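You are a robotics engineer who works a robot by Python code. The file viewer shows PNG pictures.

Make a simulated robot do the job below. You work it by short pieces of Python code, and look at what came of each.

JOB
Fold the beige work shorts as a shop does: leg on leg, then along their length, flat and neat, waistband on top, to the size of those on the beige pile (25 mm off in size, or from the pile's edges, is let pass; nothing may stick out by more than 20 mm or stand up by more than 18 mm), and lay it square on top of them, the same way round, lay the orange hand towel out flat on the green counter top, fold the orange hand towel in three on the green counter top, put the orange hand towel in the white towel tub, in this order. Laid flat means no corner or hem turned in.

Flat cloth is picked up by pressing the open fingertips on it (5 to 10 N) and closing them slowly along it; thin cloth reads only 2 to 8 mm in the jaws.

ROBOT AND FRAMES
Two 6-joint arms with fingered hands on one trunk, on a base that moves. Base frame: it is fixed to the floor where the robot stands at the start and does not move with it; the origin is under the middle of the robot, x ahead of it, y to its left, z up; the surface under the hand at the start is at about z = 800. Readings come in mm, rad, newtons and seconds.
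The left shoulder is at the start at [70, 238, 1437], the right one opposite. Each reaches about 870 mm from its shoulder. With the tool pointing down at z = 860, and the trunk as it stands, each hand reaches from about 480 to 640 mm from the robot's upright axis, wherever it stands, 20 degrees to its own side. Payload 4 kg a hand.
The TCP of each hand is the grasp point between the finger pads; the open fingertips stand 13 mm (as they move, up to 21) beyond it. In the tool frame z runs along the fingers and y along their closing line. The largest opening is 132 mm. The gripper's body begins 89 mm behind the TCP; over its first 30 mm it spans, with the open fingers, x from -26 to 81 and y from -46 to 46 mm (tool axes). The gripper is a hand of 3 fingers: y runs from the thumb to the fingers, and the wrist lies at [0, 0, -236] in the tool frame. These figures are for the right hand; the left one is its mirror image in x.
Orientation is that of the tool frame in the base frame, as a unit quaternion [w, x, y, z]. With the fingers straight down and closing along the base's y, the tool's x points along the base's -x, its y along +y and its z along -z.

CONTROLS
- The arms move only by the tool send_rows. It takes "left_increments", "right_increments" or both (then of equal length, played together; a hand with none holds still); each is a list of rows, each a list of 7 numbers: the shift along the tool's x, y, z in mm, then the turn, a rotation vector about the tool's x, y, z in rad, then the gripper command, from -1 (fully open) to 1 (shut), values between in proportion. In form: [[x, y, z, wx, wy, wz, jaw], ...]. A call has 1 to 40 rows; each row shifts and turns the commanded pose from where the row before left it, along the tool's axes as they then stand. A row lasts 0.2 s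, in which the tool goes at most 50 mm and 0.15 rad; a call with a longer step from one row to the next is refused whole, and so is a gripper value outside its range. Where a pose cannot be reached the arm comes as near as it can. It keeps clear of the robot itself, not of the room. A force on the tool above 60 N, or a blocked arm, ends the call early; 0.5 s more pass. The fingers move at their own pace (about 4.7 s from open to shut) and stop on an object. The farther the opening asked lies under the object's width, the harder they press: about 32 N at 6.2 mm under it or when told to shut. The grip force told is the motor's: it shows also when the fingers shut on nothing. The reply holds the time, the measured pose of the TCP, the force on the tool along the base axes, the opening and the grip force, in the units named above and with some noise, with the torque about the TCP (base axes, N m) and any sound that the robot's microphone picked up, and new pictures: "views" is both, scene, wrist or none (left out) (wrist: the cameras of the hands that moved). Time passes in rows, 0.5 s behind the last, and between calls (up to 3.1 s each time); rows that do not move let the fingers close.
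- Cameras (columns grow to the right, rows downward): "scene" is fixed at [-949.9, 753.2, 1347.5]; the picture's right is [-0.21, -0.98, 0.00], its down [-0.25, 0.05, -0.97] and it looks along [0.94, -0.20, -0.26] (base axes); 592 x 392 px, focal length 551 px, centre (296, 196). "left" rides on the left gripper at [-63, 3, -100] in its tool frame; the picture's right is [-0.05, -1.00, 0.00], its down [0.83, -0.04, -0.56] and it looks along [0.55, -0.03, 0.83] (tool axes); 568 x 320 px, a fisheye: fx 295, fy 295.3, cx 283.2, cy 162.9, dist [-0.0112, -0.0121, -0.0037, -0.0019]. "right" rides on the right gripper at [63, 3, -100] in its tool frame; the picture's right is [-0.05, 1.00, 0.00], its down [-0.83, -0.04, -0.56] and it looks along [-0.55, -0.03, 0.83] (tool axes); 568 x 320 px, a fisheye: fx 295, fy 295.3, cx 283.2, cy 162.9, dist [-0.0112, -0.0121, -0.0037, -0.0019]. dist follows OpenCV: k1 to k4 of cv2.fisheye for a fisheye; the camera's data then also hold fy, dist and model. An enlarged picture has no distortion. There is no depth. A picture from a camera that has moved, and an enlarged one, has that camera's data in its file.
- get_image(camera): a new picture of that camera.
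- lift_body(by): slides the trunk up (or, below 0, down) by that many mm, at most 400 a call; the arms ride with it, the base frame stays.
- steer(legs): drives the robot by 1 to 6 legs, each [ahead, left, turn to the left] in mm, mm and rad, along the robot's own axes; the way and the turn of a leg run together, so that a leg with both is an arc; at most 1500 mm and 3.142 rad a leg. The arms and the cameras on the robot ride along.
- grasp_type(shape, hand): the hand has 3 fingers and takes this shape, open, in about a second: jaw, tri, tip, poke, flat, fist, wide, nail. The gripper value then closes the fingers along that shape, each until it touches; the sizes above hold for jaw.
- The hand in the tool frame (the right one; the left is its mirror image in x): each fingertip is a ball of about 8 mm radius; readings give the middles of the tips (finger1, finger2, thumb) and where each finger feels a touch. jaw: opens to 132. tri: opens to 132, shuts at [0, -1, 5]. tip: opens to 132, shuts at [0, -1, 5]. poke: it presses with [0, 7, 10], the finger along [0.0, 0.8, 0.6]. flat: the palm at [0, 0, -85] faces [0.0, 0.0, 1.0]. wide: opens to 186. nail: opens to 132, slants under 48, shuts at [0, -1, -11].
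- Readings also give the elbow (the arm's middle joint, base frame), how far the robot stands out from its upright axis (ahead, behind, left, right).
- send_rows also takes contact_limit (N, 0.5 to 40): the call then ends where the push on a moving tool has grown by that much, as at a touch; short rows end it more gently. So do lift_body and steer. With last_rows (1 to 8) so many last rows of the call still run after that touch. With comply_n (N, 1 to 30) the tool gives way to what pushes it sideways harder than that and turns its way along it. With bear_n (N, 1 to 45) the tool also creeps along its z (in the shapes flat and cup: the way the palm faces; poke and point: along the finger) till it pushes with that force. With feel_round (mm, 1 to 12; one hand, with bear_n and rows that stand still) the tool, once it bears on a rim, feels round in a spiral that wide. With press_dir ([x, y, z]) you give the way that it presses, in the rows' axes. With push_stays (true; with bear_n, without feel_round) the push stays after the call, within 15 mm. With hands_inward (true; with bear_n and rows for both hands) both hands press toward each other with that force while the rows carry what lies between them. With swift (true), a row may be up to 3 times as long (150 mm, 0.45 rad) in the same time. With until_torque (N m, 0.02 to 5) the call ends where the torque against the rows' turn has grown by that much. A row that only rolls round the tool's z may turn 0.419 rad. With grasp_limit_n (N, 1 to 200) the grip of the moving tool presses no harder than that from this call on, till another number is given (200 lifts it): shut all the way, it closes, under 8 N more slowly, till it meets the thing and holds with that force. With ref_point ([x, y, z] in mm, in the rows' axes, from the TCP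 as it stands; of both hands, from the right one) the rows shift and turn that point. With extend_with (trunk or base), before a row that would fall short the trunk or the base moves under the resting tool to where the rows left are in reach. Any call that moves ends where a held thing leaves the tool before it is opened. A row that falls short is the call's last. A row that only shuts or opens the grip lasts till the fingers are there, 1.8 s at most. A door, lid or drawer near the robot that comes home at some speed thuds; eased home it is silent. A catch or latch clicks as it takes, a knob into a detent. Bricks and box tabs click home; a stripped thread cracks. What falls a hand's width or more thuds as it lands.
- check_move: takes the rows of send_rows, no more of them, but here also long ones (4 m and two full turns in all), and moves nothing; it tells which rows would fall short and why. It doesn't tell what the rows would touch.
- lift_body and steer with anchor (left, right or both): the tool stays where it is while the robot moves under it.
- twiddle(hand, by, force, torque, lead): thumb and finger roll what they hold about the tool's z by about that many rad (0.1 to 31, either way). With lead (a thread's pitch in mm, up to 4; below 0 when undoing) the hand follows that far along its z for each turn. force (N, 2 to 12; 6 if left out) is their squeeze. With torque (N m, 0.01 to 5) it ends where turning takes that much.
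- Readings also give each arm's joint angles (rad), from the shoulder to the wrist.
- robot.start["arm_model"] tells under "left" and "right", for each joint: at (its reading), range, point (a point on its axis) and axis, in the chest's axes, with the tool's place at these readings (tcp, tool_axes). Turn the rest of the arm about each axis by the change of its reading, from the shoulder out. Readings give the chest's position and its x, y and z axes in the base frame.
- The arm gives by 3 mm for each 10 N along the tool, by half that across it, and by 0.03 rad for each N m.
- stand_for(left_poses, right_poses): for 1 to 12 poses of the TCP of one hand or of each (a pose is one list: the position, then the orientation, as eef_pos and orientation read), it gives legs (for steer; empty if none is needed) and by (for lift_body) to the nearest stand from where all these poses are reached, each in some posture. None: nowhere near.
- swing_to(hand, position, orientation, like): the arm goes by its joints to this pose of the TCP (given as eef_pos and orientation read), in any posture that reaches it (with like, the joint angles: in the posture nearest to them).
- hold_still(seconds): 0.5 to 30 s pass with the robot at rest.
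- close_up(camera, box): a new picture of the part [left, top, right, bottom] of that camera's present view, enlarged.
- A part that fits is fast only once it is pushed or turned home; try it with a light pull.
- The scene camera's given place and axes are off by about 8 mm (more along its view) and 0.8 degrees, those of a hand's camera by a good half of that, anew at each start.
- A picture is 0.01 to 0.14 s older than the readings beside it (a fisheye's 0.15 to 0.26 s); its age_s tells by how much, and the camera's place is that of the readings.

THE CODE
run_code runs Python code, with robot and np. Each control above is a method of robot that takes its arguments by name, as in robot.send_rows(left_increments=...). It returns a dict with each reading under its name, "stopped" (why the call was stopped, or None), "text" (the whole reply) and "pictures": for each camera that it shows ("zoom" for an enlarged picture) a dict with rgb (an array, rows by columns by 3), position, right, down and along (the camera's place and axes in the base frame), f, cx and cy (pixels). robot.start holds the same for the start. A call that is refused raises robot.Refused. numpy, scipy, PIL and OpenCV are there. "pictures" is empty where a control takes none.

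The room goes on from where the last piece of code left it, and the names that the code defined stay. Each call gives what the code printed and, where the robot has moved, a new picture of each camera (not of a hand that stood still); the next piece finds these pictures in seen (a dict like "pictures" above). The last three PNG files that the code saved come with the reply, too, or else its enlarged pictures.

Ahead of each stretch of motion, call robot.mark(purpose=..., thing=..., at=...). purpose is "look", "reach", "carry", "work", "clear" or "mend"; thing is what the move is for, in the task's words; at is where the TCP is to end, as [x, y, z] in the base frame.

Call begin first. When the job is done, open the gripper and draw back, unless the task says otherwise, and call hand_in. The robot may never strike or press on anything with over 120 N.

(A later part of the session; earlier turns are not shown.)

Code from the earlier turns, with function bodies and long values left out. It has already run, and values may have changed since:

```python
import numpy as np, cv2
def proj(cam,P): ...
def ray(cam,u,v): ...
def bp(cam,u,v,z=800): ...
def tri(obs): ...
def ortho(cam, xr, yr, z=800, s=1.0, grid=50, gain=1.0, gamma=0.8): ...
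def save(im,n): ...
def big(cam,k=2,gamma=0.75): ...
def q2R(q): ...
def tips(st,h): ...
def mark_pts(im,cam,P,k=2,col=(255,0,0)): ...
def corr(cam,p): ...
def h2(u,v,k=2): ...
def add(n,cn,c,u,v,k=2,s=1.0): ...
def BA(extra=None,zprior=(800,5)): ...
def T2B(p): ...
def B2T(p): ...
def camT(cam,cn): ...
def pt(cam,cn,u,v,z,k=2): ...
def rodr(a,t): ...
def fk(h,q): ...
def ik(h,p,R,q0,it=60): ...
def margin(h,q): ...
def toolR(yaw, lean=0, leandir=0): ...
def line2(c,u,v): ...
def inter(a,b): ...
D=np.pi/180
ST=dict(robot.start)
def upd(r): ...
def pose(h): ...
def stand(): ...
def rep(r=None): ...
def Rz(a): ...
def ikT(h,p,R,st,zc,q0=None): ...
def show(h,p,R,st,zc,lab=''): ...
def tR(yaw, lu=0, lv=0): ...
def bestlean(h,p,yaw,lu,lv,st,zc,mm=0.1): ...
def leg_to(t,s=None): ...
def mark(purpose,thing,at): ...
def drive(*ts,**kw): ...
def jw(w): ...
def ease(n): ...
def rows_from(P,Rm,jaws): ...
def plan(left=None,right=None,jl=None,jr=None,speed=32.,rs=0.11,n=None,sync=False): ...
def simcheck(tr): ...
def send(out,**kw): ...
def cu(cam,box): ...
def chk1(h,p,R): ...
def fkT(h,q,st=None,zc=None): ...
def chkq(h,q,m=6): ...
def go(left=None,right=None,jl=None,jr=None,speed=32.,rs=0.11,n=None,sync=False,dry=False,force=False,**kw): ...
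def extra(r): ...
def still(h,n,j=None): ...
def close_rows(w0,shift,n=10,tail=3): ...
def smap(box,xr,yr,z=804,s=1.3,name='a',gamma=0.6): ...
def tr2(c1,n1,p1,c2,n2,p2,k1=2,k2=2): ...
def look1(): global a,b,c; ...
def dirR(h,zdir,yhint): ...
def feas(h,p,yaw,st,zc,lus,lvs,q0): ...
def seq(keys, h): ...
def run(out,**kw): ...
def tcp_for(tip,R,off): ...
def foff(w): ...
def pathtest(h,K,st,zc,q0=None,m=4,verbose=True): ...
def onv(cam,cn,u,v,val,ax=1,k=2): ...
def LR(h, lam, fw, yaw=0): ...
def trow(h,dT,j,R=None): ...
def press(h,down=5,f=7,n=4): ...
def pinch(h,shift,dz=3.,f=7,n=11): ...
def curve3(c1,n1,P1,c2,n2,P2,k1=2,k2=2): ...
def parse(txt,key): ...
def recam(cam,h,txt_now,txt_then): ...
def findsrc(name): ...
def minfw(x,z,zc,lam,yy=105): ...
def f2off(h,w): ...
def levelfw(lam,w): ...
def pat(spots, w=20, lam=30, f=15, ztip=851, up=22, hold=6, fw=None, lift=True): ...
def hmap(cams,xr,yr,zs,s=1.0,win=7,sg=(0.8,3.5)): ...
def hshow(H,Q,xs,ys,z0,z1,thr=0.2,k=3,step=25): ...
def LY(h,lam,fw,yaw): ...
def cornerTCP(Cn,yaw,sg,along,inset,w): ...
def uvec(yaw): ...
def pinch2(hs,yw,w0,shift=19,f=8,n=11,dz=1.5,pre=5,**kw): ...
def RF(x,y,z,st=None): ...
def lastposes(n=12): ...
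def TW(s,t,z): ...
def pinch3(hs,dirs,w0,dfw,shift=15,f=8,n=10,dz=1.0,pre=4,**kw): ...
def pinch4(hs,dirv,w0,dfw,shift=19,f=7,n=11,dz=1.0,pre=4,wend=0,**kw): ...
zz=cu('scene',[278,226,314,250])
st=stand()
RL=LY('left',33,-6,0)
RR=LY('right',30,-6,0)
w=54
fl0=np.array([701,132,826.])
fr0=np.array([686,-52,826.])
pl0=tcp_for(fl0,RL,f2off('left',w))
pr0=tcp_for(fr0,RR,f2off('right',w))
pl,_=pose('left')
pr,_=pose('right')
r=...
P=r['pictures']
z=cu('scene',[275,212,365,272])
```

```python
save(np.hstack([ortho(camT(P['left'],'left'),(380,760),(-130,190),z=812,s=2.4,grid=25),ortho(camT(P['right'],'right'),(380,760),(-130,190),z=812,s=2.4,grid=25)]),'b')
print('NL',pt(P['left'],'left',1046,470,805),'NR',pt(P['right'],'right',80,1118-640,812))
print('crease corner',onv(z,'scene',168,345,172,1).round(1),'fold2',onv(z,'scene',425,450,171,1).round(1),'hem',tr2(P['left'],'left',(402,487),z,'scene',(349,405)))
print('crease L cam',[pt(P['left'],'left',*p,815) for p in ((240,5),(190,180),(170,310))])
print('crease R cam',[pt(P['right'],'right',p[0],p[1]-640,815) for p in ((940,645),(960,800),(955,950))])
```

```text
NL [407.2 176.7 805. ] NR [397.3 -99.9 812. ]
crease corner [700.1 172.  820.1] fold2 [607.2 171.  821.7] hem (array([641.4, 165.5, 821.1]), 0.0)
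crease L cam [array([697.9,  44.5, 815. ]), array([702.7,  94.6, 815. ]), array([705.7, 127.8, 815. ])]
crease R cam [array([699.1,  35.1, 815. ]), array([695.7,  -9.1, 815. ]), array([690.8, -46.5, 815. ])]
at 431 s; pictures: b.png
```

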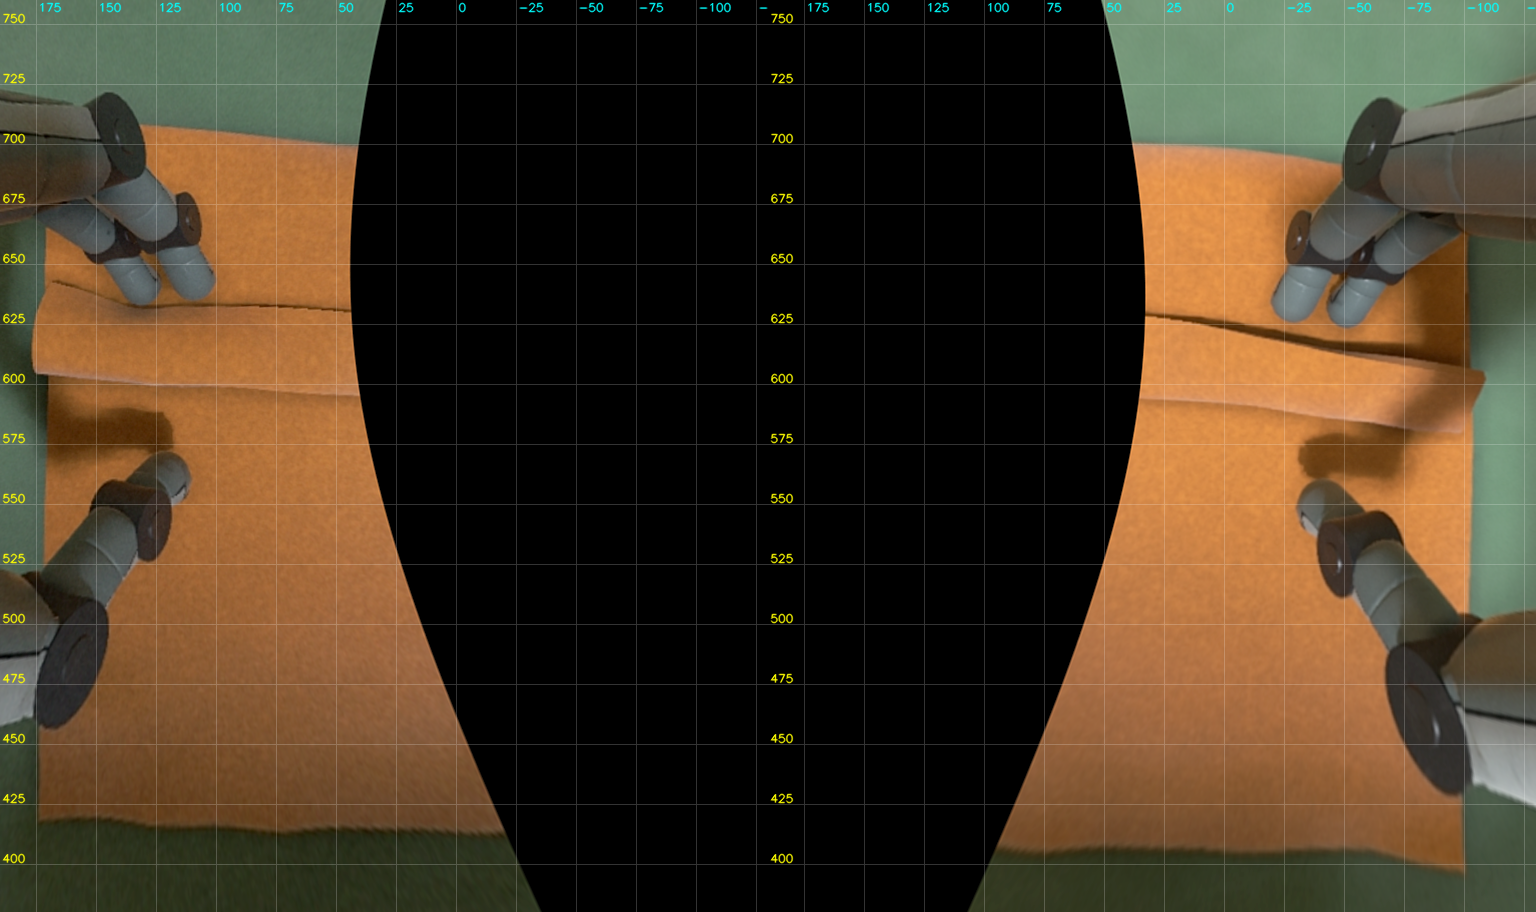

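```python
pl,_=pose('left'); pr,_=pose('right')
r=go(left=[(pl+[0,0,4],None),(pl+[-45,0,4.5],None),(pl+[-72,0,8],None)],right=[(pr+[0,0,4],None),(pr+[-50,0,4.5],None),(pr+[-77,0,8],None)],speed=8,sync=True,views='wrist')
P=r['pictures']; save(np.vstack([big(P['left']),big(P['right'])]),'a')
z=cu('scene',[275,212,395,292]); save(big(z,2),'b')
for h in ('left','right'): print([B2T(np.array(t)).round(1) for t in tips(ST,h)])
```

```text
left rows 14 worst err 0.0 min marg 0.02 max dq 0.03 end q [-0.21 -0.13  0.    1.9   0.46 -1.77  0.09]
right rows 14 worst err 0.0 min marg 0.03 max dq 0.03 end q [-0.24 -0.12  0.    1.95  0.42 -1.8   0.08]
stopped: None
t 434.3 stand [205.5  49.6] -0.3 chest z 1347.0
left [532.8 124.6 841.1] y [ 1.   0.  -0.1] z [-0.08 -0.54 -0.84] w 53.4 gf 0.0 F [-0.1  0.6  0.3] q [-0.22 -0.13  0.    1.92  0.45 -1.77  0.09]
right [518.8 -44.2 840.2] y [ 0.99 -0.   -0.11] z [-0.09  0.5  -0.86] w 53.6 gf 0.1 F [-0.3 -0.5  0.7] q [-0.25 -0.12  0.    1.96  0.42 -1.8   0.07]
[array([568. , 112.2, 839.9]), array([566.1, 132.2, 827.2]), array([496.4, 122.6, 841.4])]
[array([553.7, -31.2, 837.9]), array([552.5, -51.8, 827.1]), array([482.5, -42.8, 840.7])]
at 434 s; pictures: scene, right, left, a.png, b.png
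```

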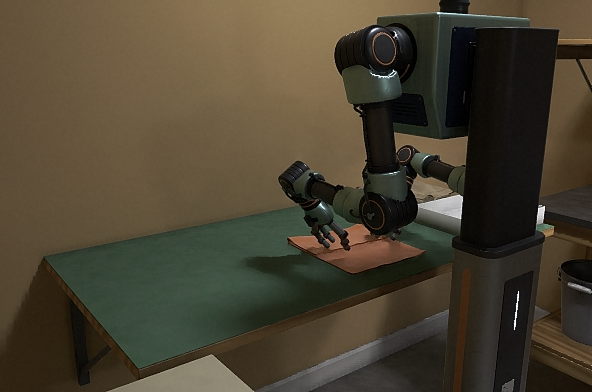

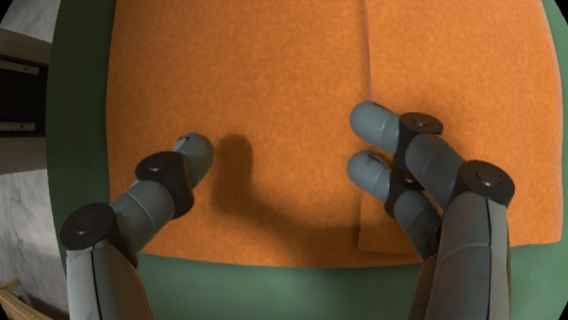

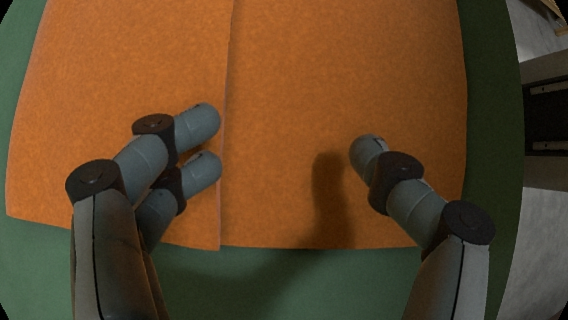

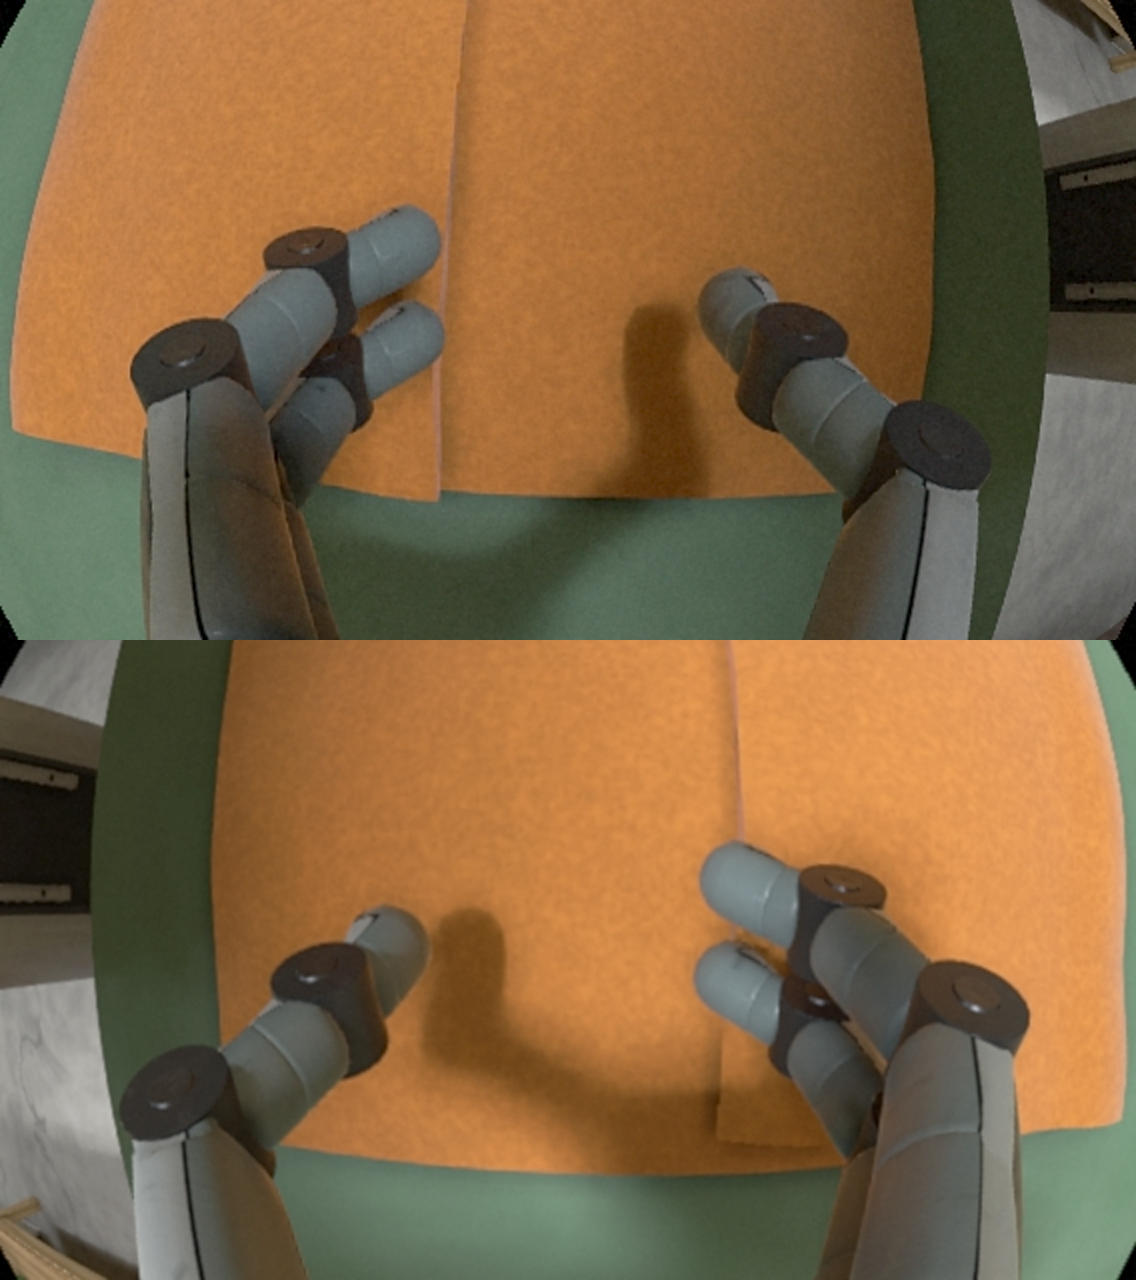

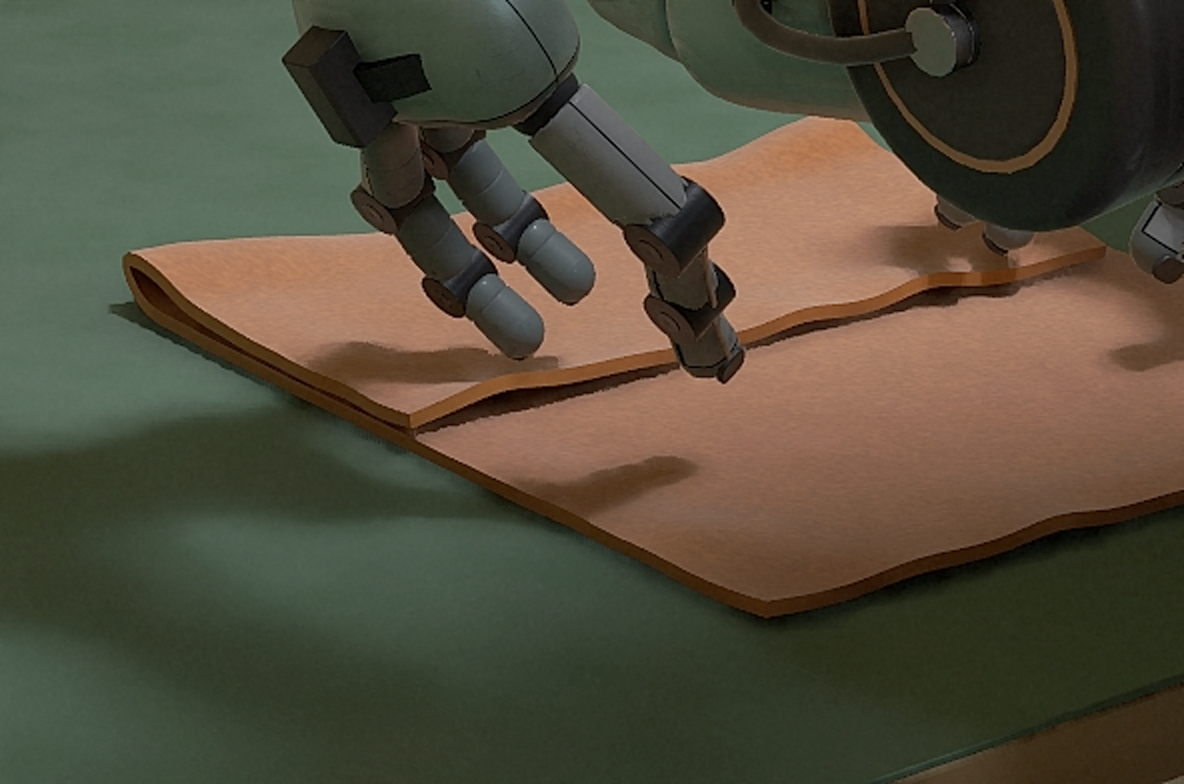

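```python
save(np.hstack([ortho(camT(P['left'],'left'),(370,750),(-130,190),z=809,s=2.4,grid=25),ortho(camT(P['right'],'right'),(370,750),(-130,190),z=809,s=2.4,grid=25)]),'b')
print('crease corner L',tr2(P['left'],'left',(13,428),z,'scene',(126,258)))
print('hem corner L',tr2(P['left'],'left',(438,500),z,'scene',(411,415)))
print('hem corner R',tr2(P['right'],'right',(717,1140-640),z,'scene',(1104,247)))
print('crease corner R',tr2(P['right'],'right',(1122,1120-640),z,'scene',(850,117)))
print('NL',pt(z,'scene',767,601,805.5))
print('near L',[pt(P['left'],'left',*p,806) for p in ((915,5),(933,170),(925,380))])
print('near R',[pt(P['right'],'right',p[0],p[1]-640,806) for p in ((232,645),(212,850),(220,1030))])
print('side L',[pt(P['left'],'left',*p,805) for p in ((460,491),(650,498),(835,492))])
print('side R',[pt(P['right'],'right',p[0],p[1]-640,805) for p in ((290,1146),(600,1175),(830,1167))])
```

```text
crease corner L (array([708.1, 167.4, 818.2]), 1.1)
hem corner L (array([562.3, 173.7, 812.3]), 0.2)
hem corner R (array([553.1, -94.2, 810.5]), 0.1)
crease corner R (array([ 683.7, -103.1,  822.1]), 6.5)
NL [414.5 173.7 805.5]
near L [array([404.2,   1.3, 806. ]), array([406.2,  68.5, 806. ]), array([409.3, 140.2, 806. ])]
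near R [array([401.4,  70.1, 806. ]), array([400.4,  -5.4, 806. ]), array([400.1, -64.3, 806. ])]
side L [array([557.1, 173.4, 805. ]), array([504.4, 174.8, 805. ]), array([442.5, 176.2, 805. ])]
side R [array([ 422.9, -102.2,  805. ]), array([ 521.8, -105.7,  805. ]), array([ 587. , -106.9,  805. ])]
at 434 s; pictures: b.png
```

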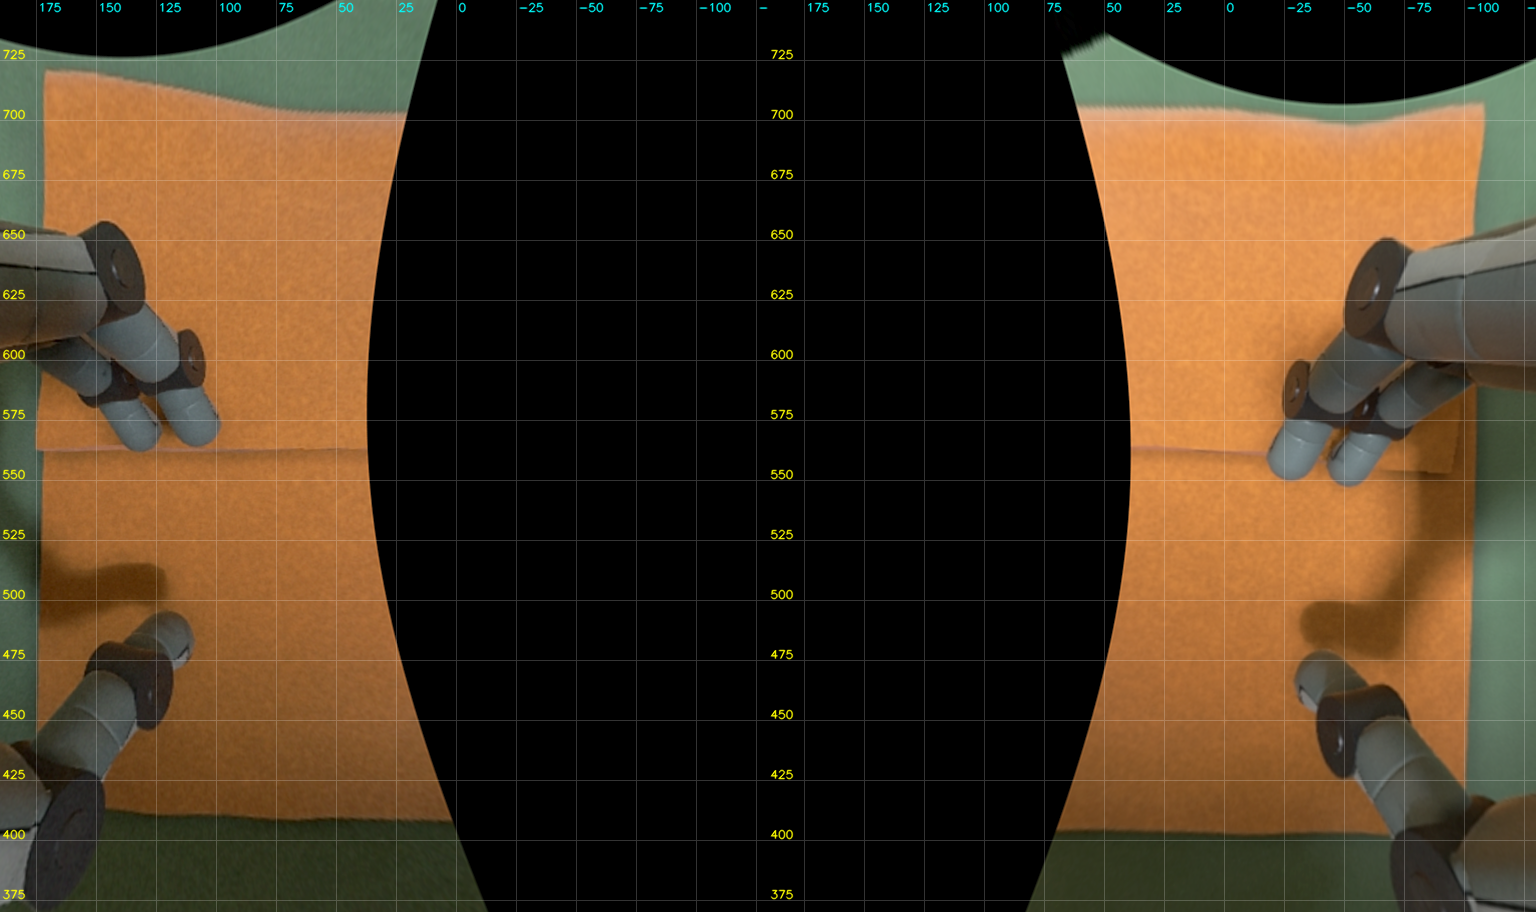

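```python
AL=-2.0; ex=uvec(AL); ey=uvec(AL+90); N0=np.array([405.5,37.5,0])
st2=np.array([105,47.5,AL*D])
for h,sg in (('left',1),('right',-1)):
    for s,z_,fw in ((34,822,6),(60,880,6),(148,905,0),(220,880,-6),(245,832,-8),(325,840,14)):
        show(h,TW(s,sg*108,z_),LY(h,26,fw,AL),st2,1347,str((s,fw)))
mark('reach','orange hand towel',TW(34,108,835))
r=drive(st2)
r=go(left=[(TW(34,109,850),LY('left',27,5,AL)),(TW(34,109,830),LY('left',26,7,AL))],right=[(TW(34,-109,850),LY('right',27,5,AL)),(TW(34,-109,832),LY('right',26,6,AL))],jl=jw(46),jr=jw(46),speed=20,sync=True,views='wrist')
P=r['pictures']; save(np.vstack([big(P['left']),big(P['right'])]),'a')
z=cu('scene',[275,205,445,300]); save(big(z,2),'b')
save(np.hstack([ortho(camT(P['left'],'left'),(350,600),(-130,190),z=806,s=2.4,grid=25),ortho(camT(P['right'],'right'),(350,600),(-130,190),z=806,s=2.4,grid=25)]),'c')
for h in ('left','right'): print([B2T(np.array(t)).round(1) for t in tips(ST,h)])
```

```text
(34, 6) left [443. 144. 822.] err 0.0 marg 0.04 [-0.32 -0.11  0.    1.98  0.35 -1.57 -0.05]
(60, 6) left [469. 143. 880.] err 0.0 marg 0.02 [-0.22 -0.13  0.    2.08  0.34 -1.76  0.02]
(148, 0) left [557. 140. 905.] err 0.0 marg 0.06 [ 0.14 -0.09  0.    1.78  0.39 -1.9   0.14]
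(220, -6) left [629. 138. 880.] err 0.0 marg 0.09 [ 0.43 -0.06  0.    1.31  0.42 -1.81  0.13]
(245, -8) left [654. 137. 832.] err 0.0 marg 0.10 [ 0.56 -0.05  0.    0.94  0.42 -1.63  0.06]
(325, 14) left [734. 134. 840.] err 0.0 marg 0.10 [ 0.55 -0.05  0.    0.97  0.43 -1.3  -0.11]
(34, 6) right [436. -72. 822.] err 0.0 marg 0.03 [-0.32 -0.12  0.    1.98  0.34 -1.58 -0.05]
(60, 6) right [462. -73. 880.] err 0.0 marg 0.01 [-0.22 -0.14  0.    2.08  0.32 -1.76  0.02]
(148, 0) right [550. -76. 905.] err 0.0 marg 0.05 [ 0.14 -0.1   0.    1.78  0.38 -1.9   0.14]
(220, -6) right [622. -78. 880.] err 0.0 marg 0.09 [ 0.43 -0.06  0.    1.31  0.41 -1.81  0.14]
(245, -8) right [647. -79. 832.] err 0.0 marg 0.10 [ 0.56 -0.05  0.    0.94  0.41 -1.62  0.06]
(325, 14) right [727. -82. 840.] err 0.0 marg 0.10 [ 0.55 -0.05  0.    0.97  0.42 -1.29 -0.1 ]
stopped: None
t 436.1 stand [103.4  46.1] -2.6 chest z 1347.0
left [433.  112.2 841.1] y [ 0.99 -0.03 -0.1 ] z [-0.1  -0.54 -0.83] w 53.4 gf 0.0 F [0.2 0.9 0.1] q [-0.22 -0.12  0.    1.92  0.47 -1.77  0.09]
right [413.6 -56.  840.1] y [ 0.99 -0.03 -0.11] z [-0.07  0.51 -0.86] w 53.6 gf 0.3 F [-0.2 -0.6  1.2] q [-0.25 -0.12  0.    1.96  0.42 -1.8   0.07]
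left rows 4 worst err 0.0 min marg 0.04 max dq 0.07 end q [-0.33 -0.09  0.    2.01  0.37 -1.57 -0.03]
right rows 4 worst err 0.0 min marg 0.00 max dq 0.07 end q [-0.31 -0.15  0.    2.    0.32 -1.61 -0.06]
stopped: None
t 437.4 stand [103.5  46.1] -2.6 chest z 1347.1
left [443.2 144.6 830. ] y [ 0.99 -0.03  0.12] z [ 0.1  -0.44 -0.89] w 46.4 gf 0.1 F [-0.1  0.5  0.4] q [-0.34 -0.11  0.    2.02  0.36 -1.57 -0.04]
right [435.4 -72.7 832.1] y [ 0.99 -0.03  0.1 ] z [ 0.11  0.44 -0.89] w 46.4 gf 0.1 F [0.  0.  0.8] q [-0.31 -0.13  0.    2.01  0.34 -1.61 -0.05]
[array([473.5, 130.2, 835.1]), array([475.9, 152.6, 824.3]), array([411.5, 144.4, 823. ])]
[array([466.6, -60.6, 836.2]), array([466.5, -82.4, 825.4]), array([403.8, -70.1, 825.4])]
at 437 s; pictures: scene, right, left, a.png, b.png, c.png
```

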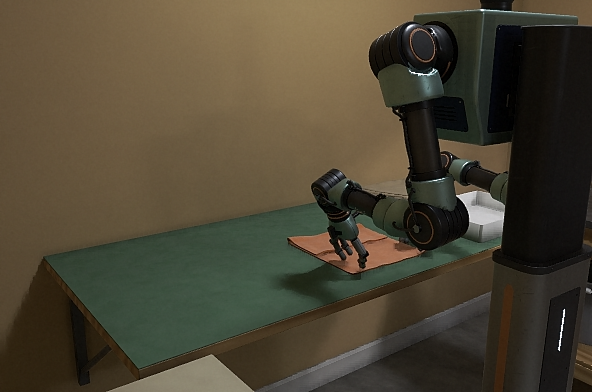

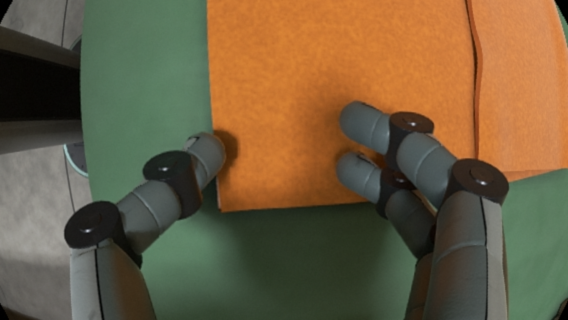

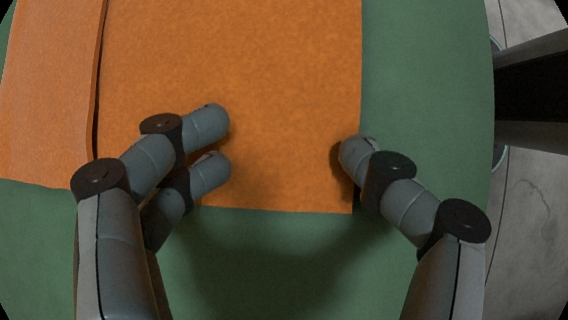

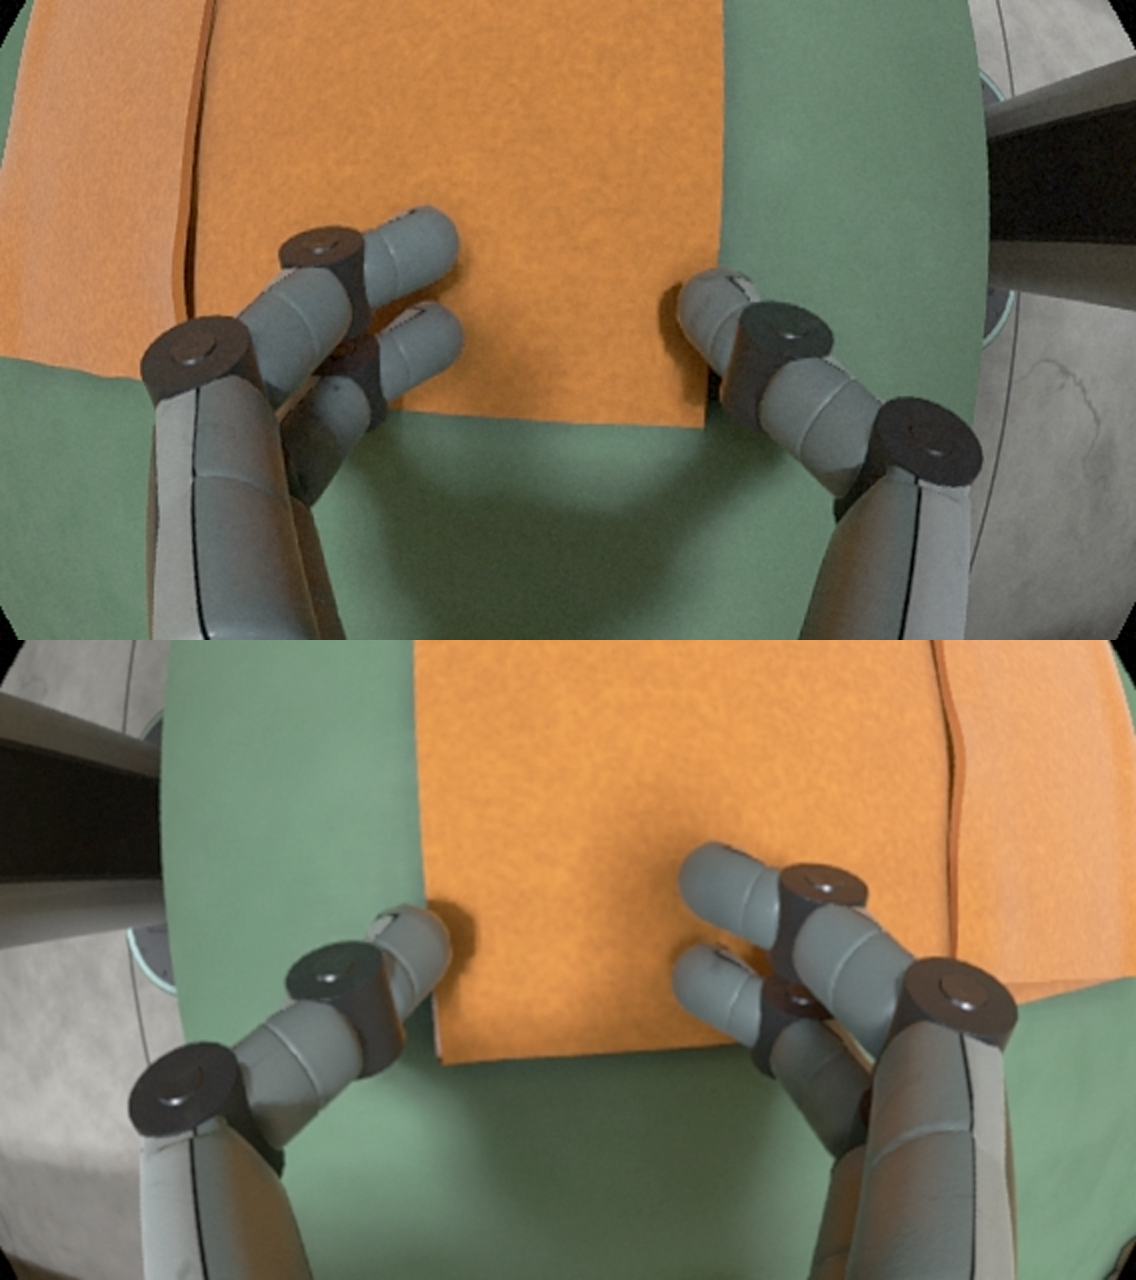

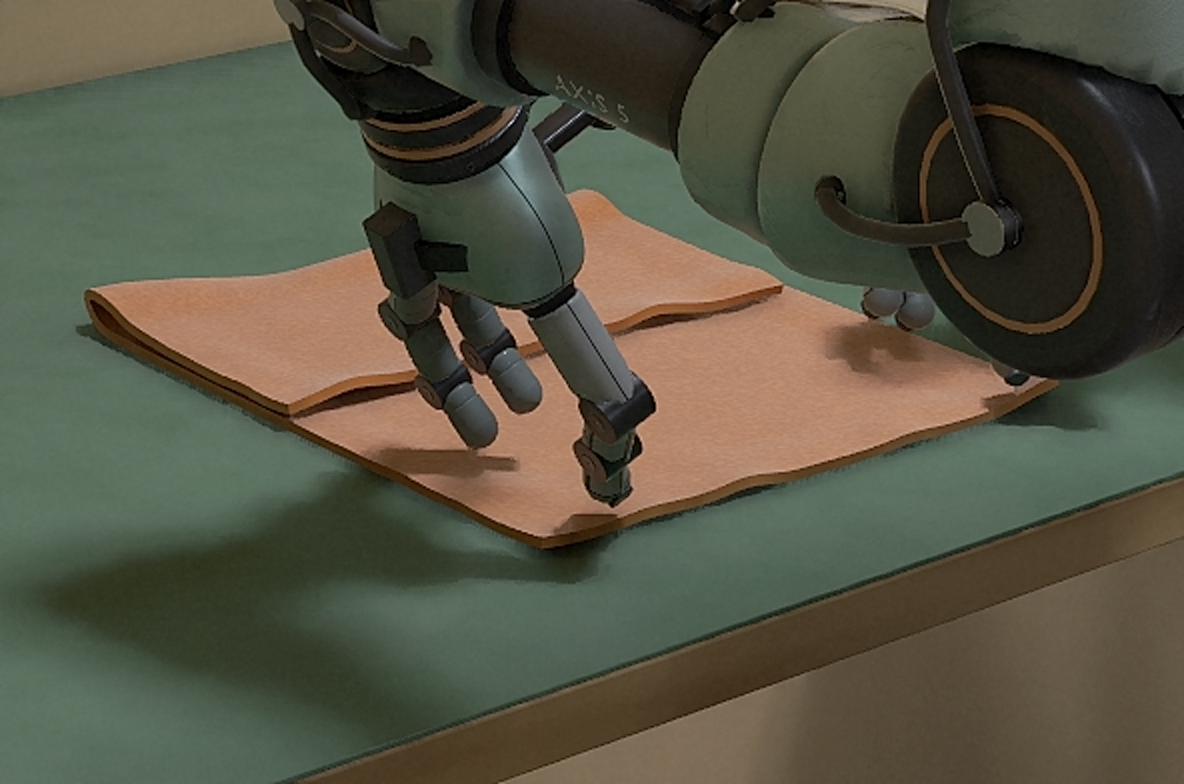

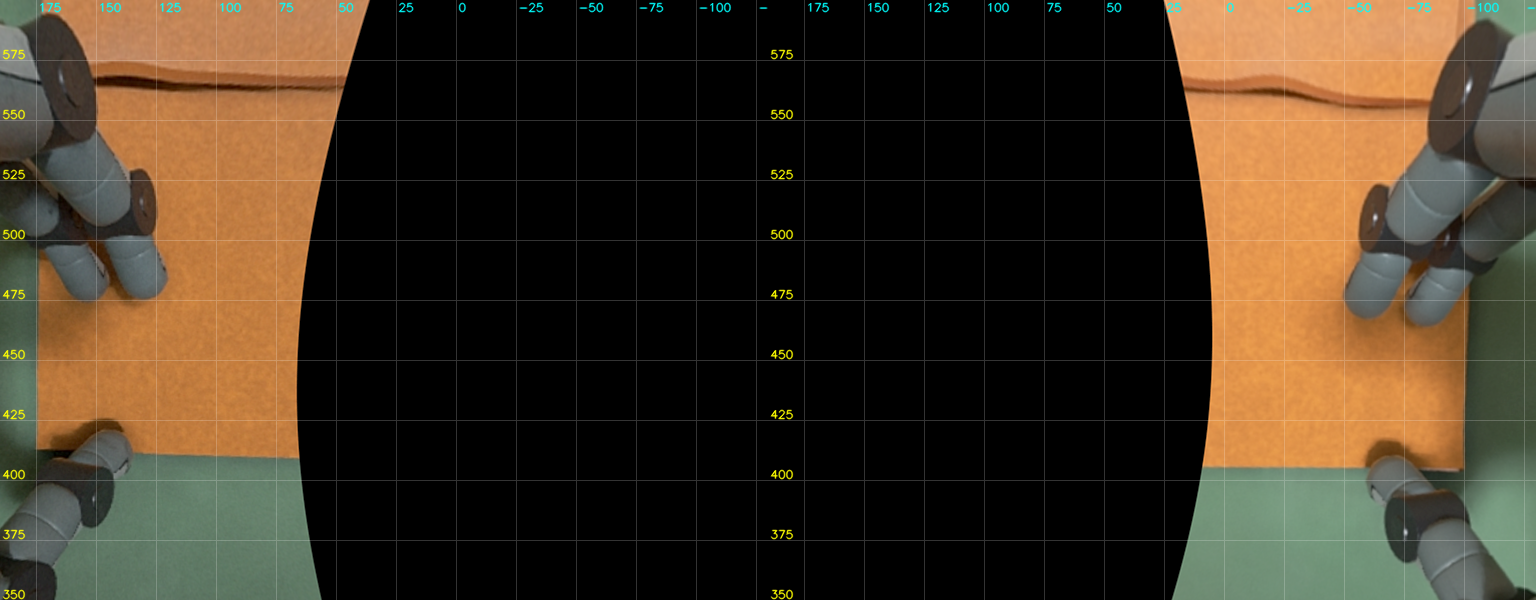

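```python
pl,_=pose('left'); pr,_=pose('right')
mark('work','orange hand towel',pl+[26,0,-12])
r=go(left=[(pl+[5,1,-7.5],None)],right=[(pr+[6,-1,-9.5],None)],speed=6,views='none')
r=pinch4(('left','right'),ex,46,{'left':3.5,'right':4},shift=21,f=8,n=13,grasp_limit_n=9)
P=r['pictures']; save(np.vstack([big(P['left']),big(P['right'])]),'a')
zz=cu('scene',[320,240,380,280]); save(big(zz,2),'b')
```

```text
left rows 3 worst err 0.0 min marg 0.06 max dq 0.02 end q [-0.32 -0.08  0.    1.98  0.38 -1.55 -0.04]
right rows 3 worst err 0.0 min marg 0.01 max dq 0.02 end q [-0.29 -0.13  0.    1.95  0.33 -1.59 -0.06]
stopped: None
t 438.3 stand [103.5  46.1] -2.6 chest z 1347.0
left [448.3 145.9 822.7] y [ 0.99 -0.03  0.12] z [ 0.1  -0.44 -0.89] w 46.4 gf 0.1 F [-0.3  0.6  0.6] q [-0.32 -0.1   0.    1.98  0.37 -1.55 -0.04]
right [442.  -73.7 822.1] y [ 0.99 -0.03  0.1 ] z [ 0.1   0.44 -0.89] w 46.7 gf 0.1 F [-0.3 -0.3  0.9] q [-0.29 -0.12  0.    1.96  0.34 -1.59 -0.05]
stopped: None
t 442.7 stand [103.5  46.1] -2.6 chest z 1347.1
left [469.2 141.6 817.3] y [ 0.98 -0.03  0.19] z [ 0.15 -0.44 -0.88] w 12.2 gf 8.6 F [-2.4  0.3  8.4] q [-0.29 -0.11  0.    1.94  0.36 -1.48 -0.08]
right [462.6 -71.2 817.3] y [ 0.98 -0.04  0.18] z [ 0.18  0.43 -0.88] w 10.7 gf 8.8 F [-2.1 -0.2  8.2] q [-0.28 -0.13  0.    1.92  0.34 -1.5  -0.09]
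  >> left_mean force: [-2.09, -1.04, 8.73]
  >> right_mean force: [-2.08, -0.76, 8.52]
[array([476.8, 129.6, 821. ]), array([481.1, 151. , 811.1]), array([459.8, 141.4, 813.9])]
[array([471.9, -59. , 820.5]), array([474.5, -81.4, 812.1]), array([452.8, -70.1, 813.6])]
at 443 s; pictures: scene, right, left, a.png, b.png
```

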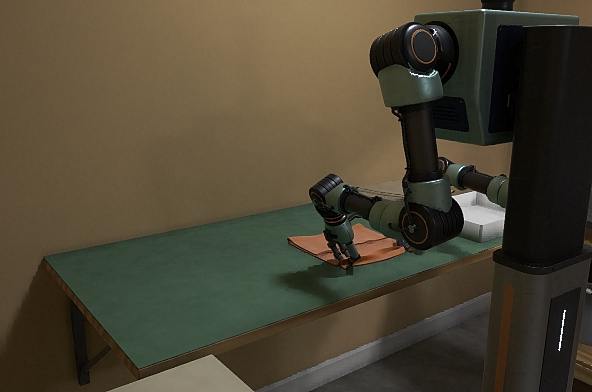

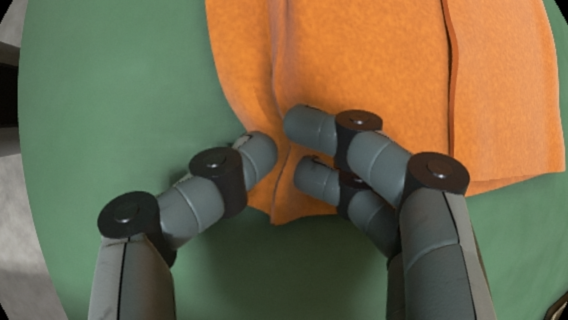

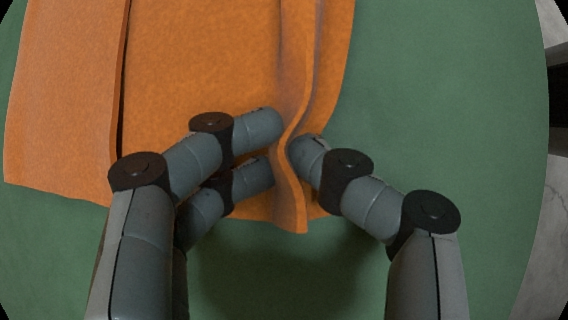

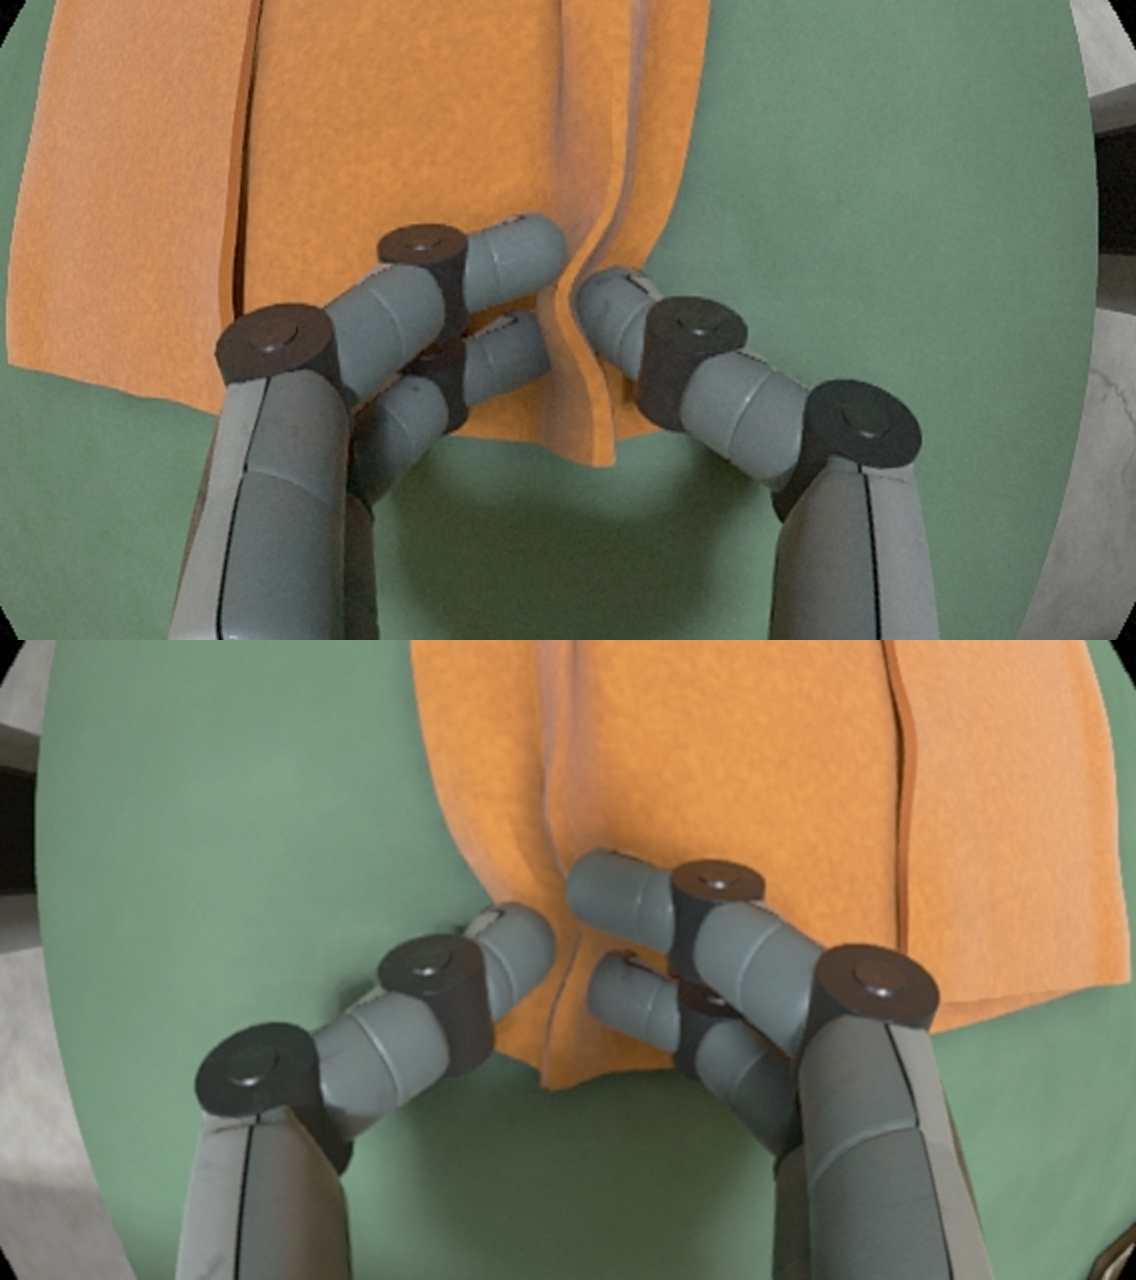

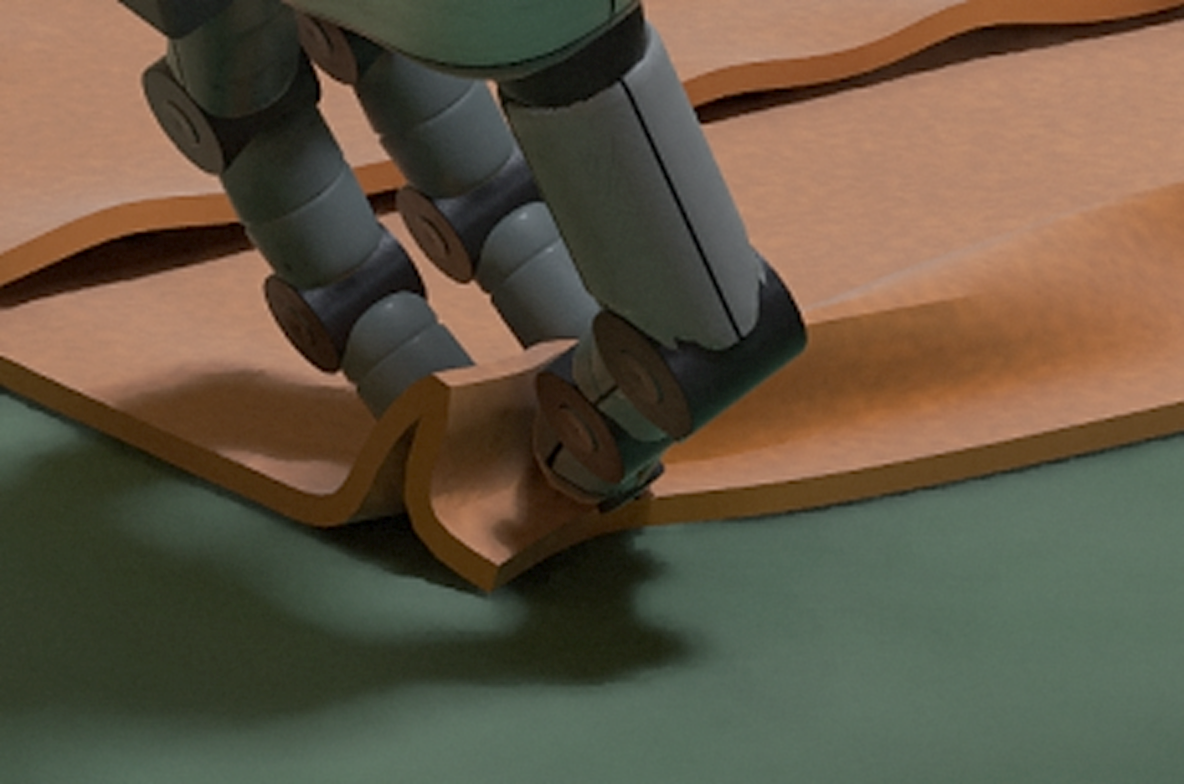

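```python
AL=-1.7; ex=uvec(AL); ey=uvec(AL+90); N0=np.array([408.5,37.5,0])
mark('work','orange hand towel',TW(224,108,834))
arc=[(63,838,10,27),(86,868,8,28),(146,887,1,27),(195,872,-7,26),(218,849,-11,26),(224,835,-12,26)]
r=go(left=[(TW(s,107.5,z_),LY('left',l_,fw,AL)) for s,z_,fw,l_ in arc],right=[(TW(s,-107.5,z_),LY('right',l_+0.5,fw,AL)) for s,z_,fw,l_ in arc],speed=12,sync=True,views='wrist')
P=r['pictures']; save(np.vstack([big(P['left']),big(P['right'])]),'a')
z=cu('scene',[275,205,405,290]); save(big(z,2),'b')
save(np.hstack([ortho(camT(P['left'],'left'),(500,760),(-130,190),z=815,s=2.4,grid=25),ortho(camT(P['right'],'right'),(500,760),(-130,190),z=815,s=2.4,grid=25)]),'c')
for h in ('left','right'): print([B2T(np.array(t)).round(1) for t in tips(ST,h)])
```

```text
left rows 22 worst err 0.0 min marg 0.06 max dq 0.11 end q [ 0.53 -0.03  0.    0.99  0.44 -1.7   0.1 ]
right rows 22 worst err 0.0 min marg 0.01 max dq 0.11 end q [ 0.57 -0.07  0.    0.93  0.41 -1.68  0.08]
stopped: None
t 447.5 stand [103.5  46.1] -2.6 chest z 1347.1
left [636.2 138.  830.8] y [ 0.98 -0.03 -0.21] z [-0.2  -0.44 -0.88] w 9.0 gf 9.0 F [-0.2 -0.8  0.1] q [ 0.53 -0.04  0.    0.99  0.44 -1.7   0.1 ]
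right [630.4 -75.7 831.4] y [ 0.98 -0.02 -0.21] z [-0.18  0.45 -0.88] w 3.2 gf 8.9 F [-0.5  0.3  2.8] q [ 0.55 -0.06  0.    0.95  0.42 -1.69  0.08]
[array([645.2, 125.4, 831. ]), array([645.6, 147. , 819.9]), array([627.3, 137.9, 831.4])]
[array([636.1, -64.5, 833.1]), array([637.3, -84.9, 821.3]), array([623. , -73.7, 830.4])]
at 447 s; pictures: scene, right, left, a.png, b.png, c.png
```

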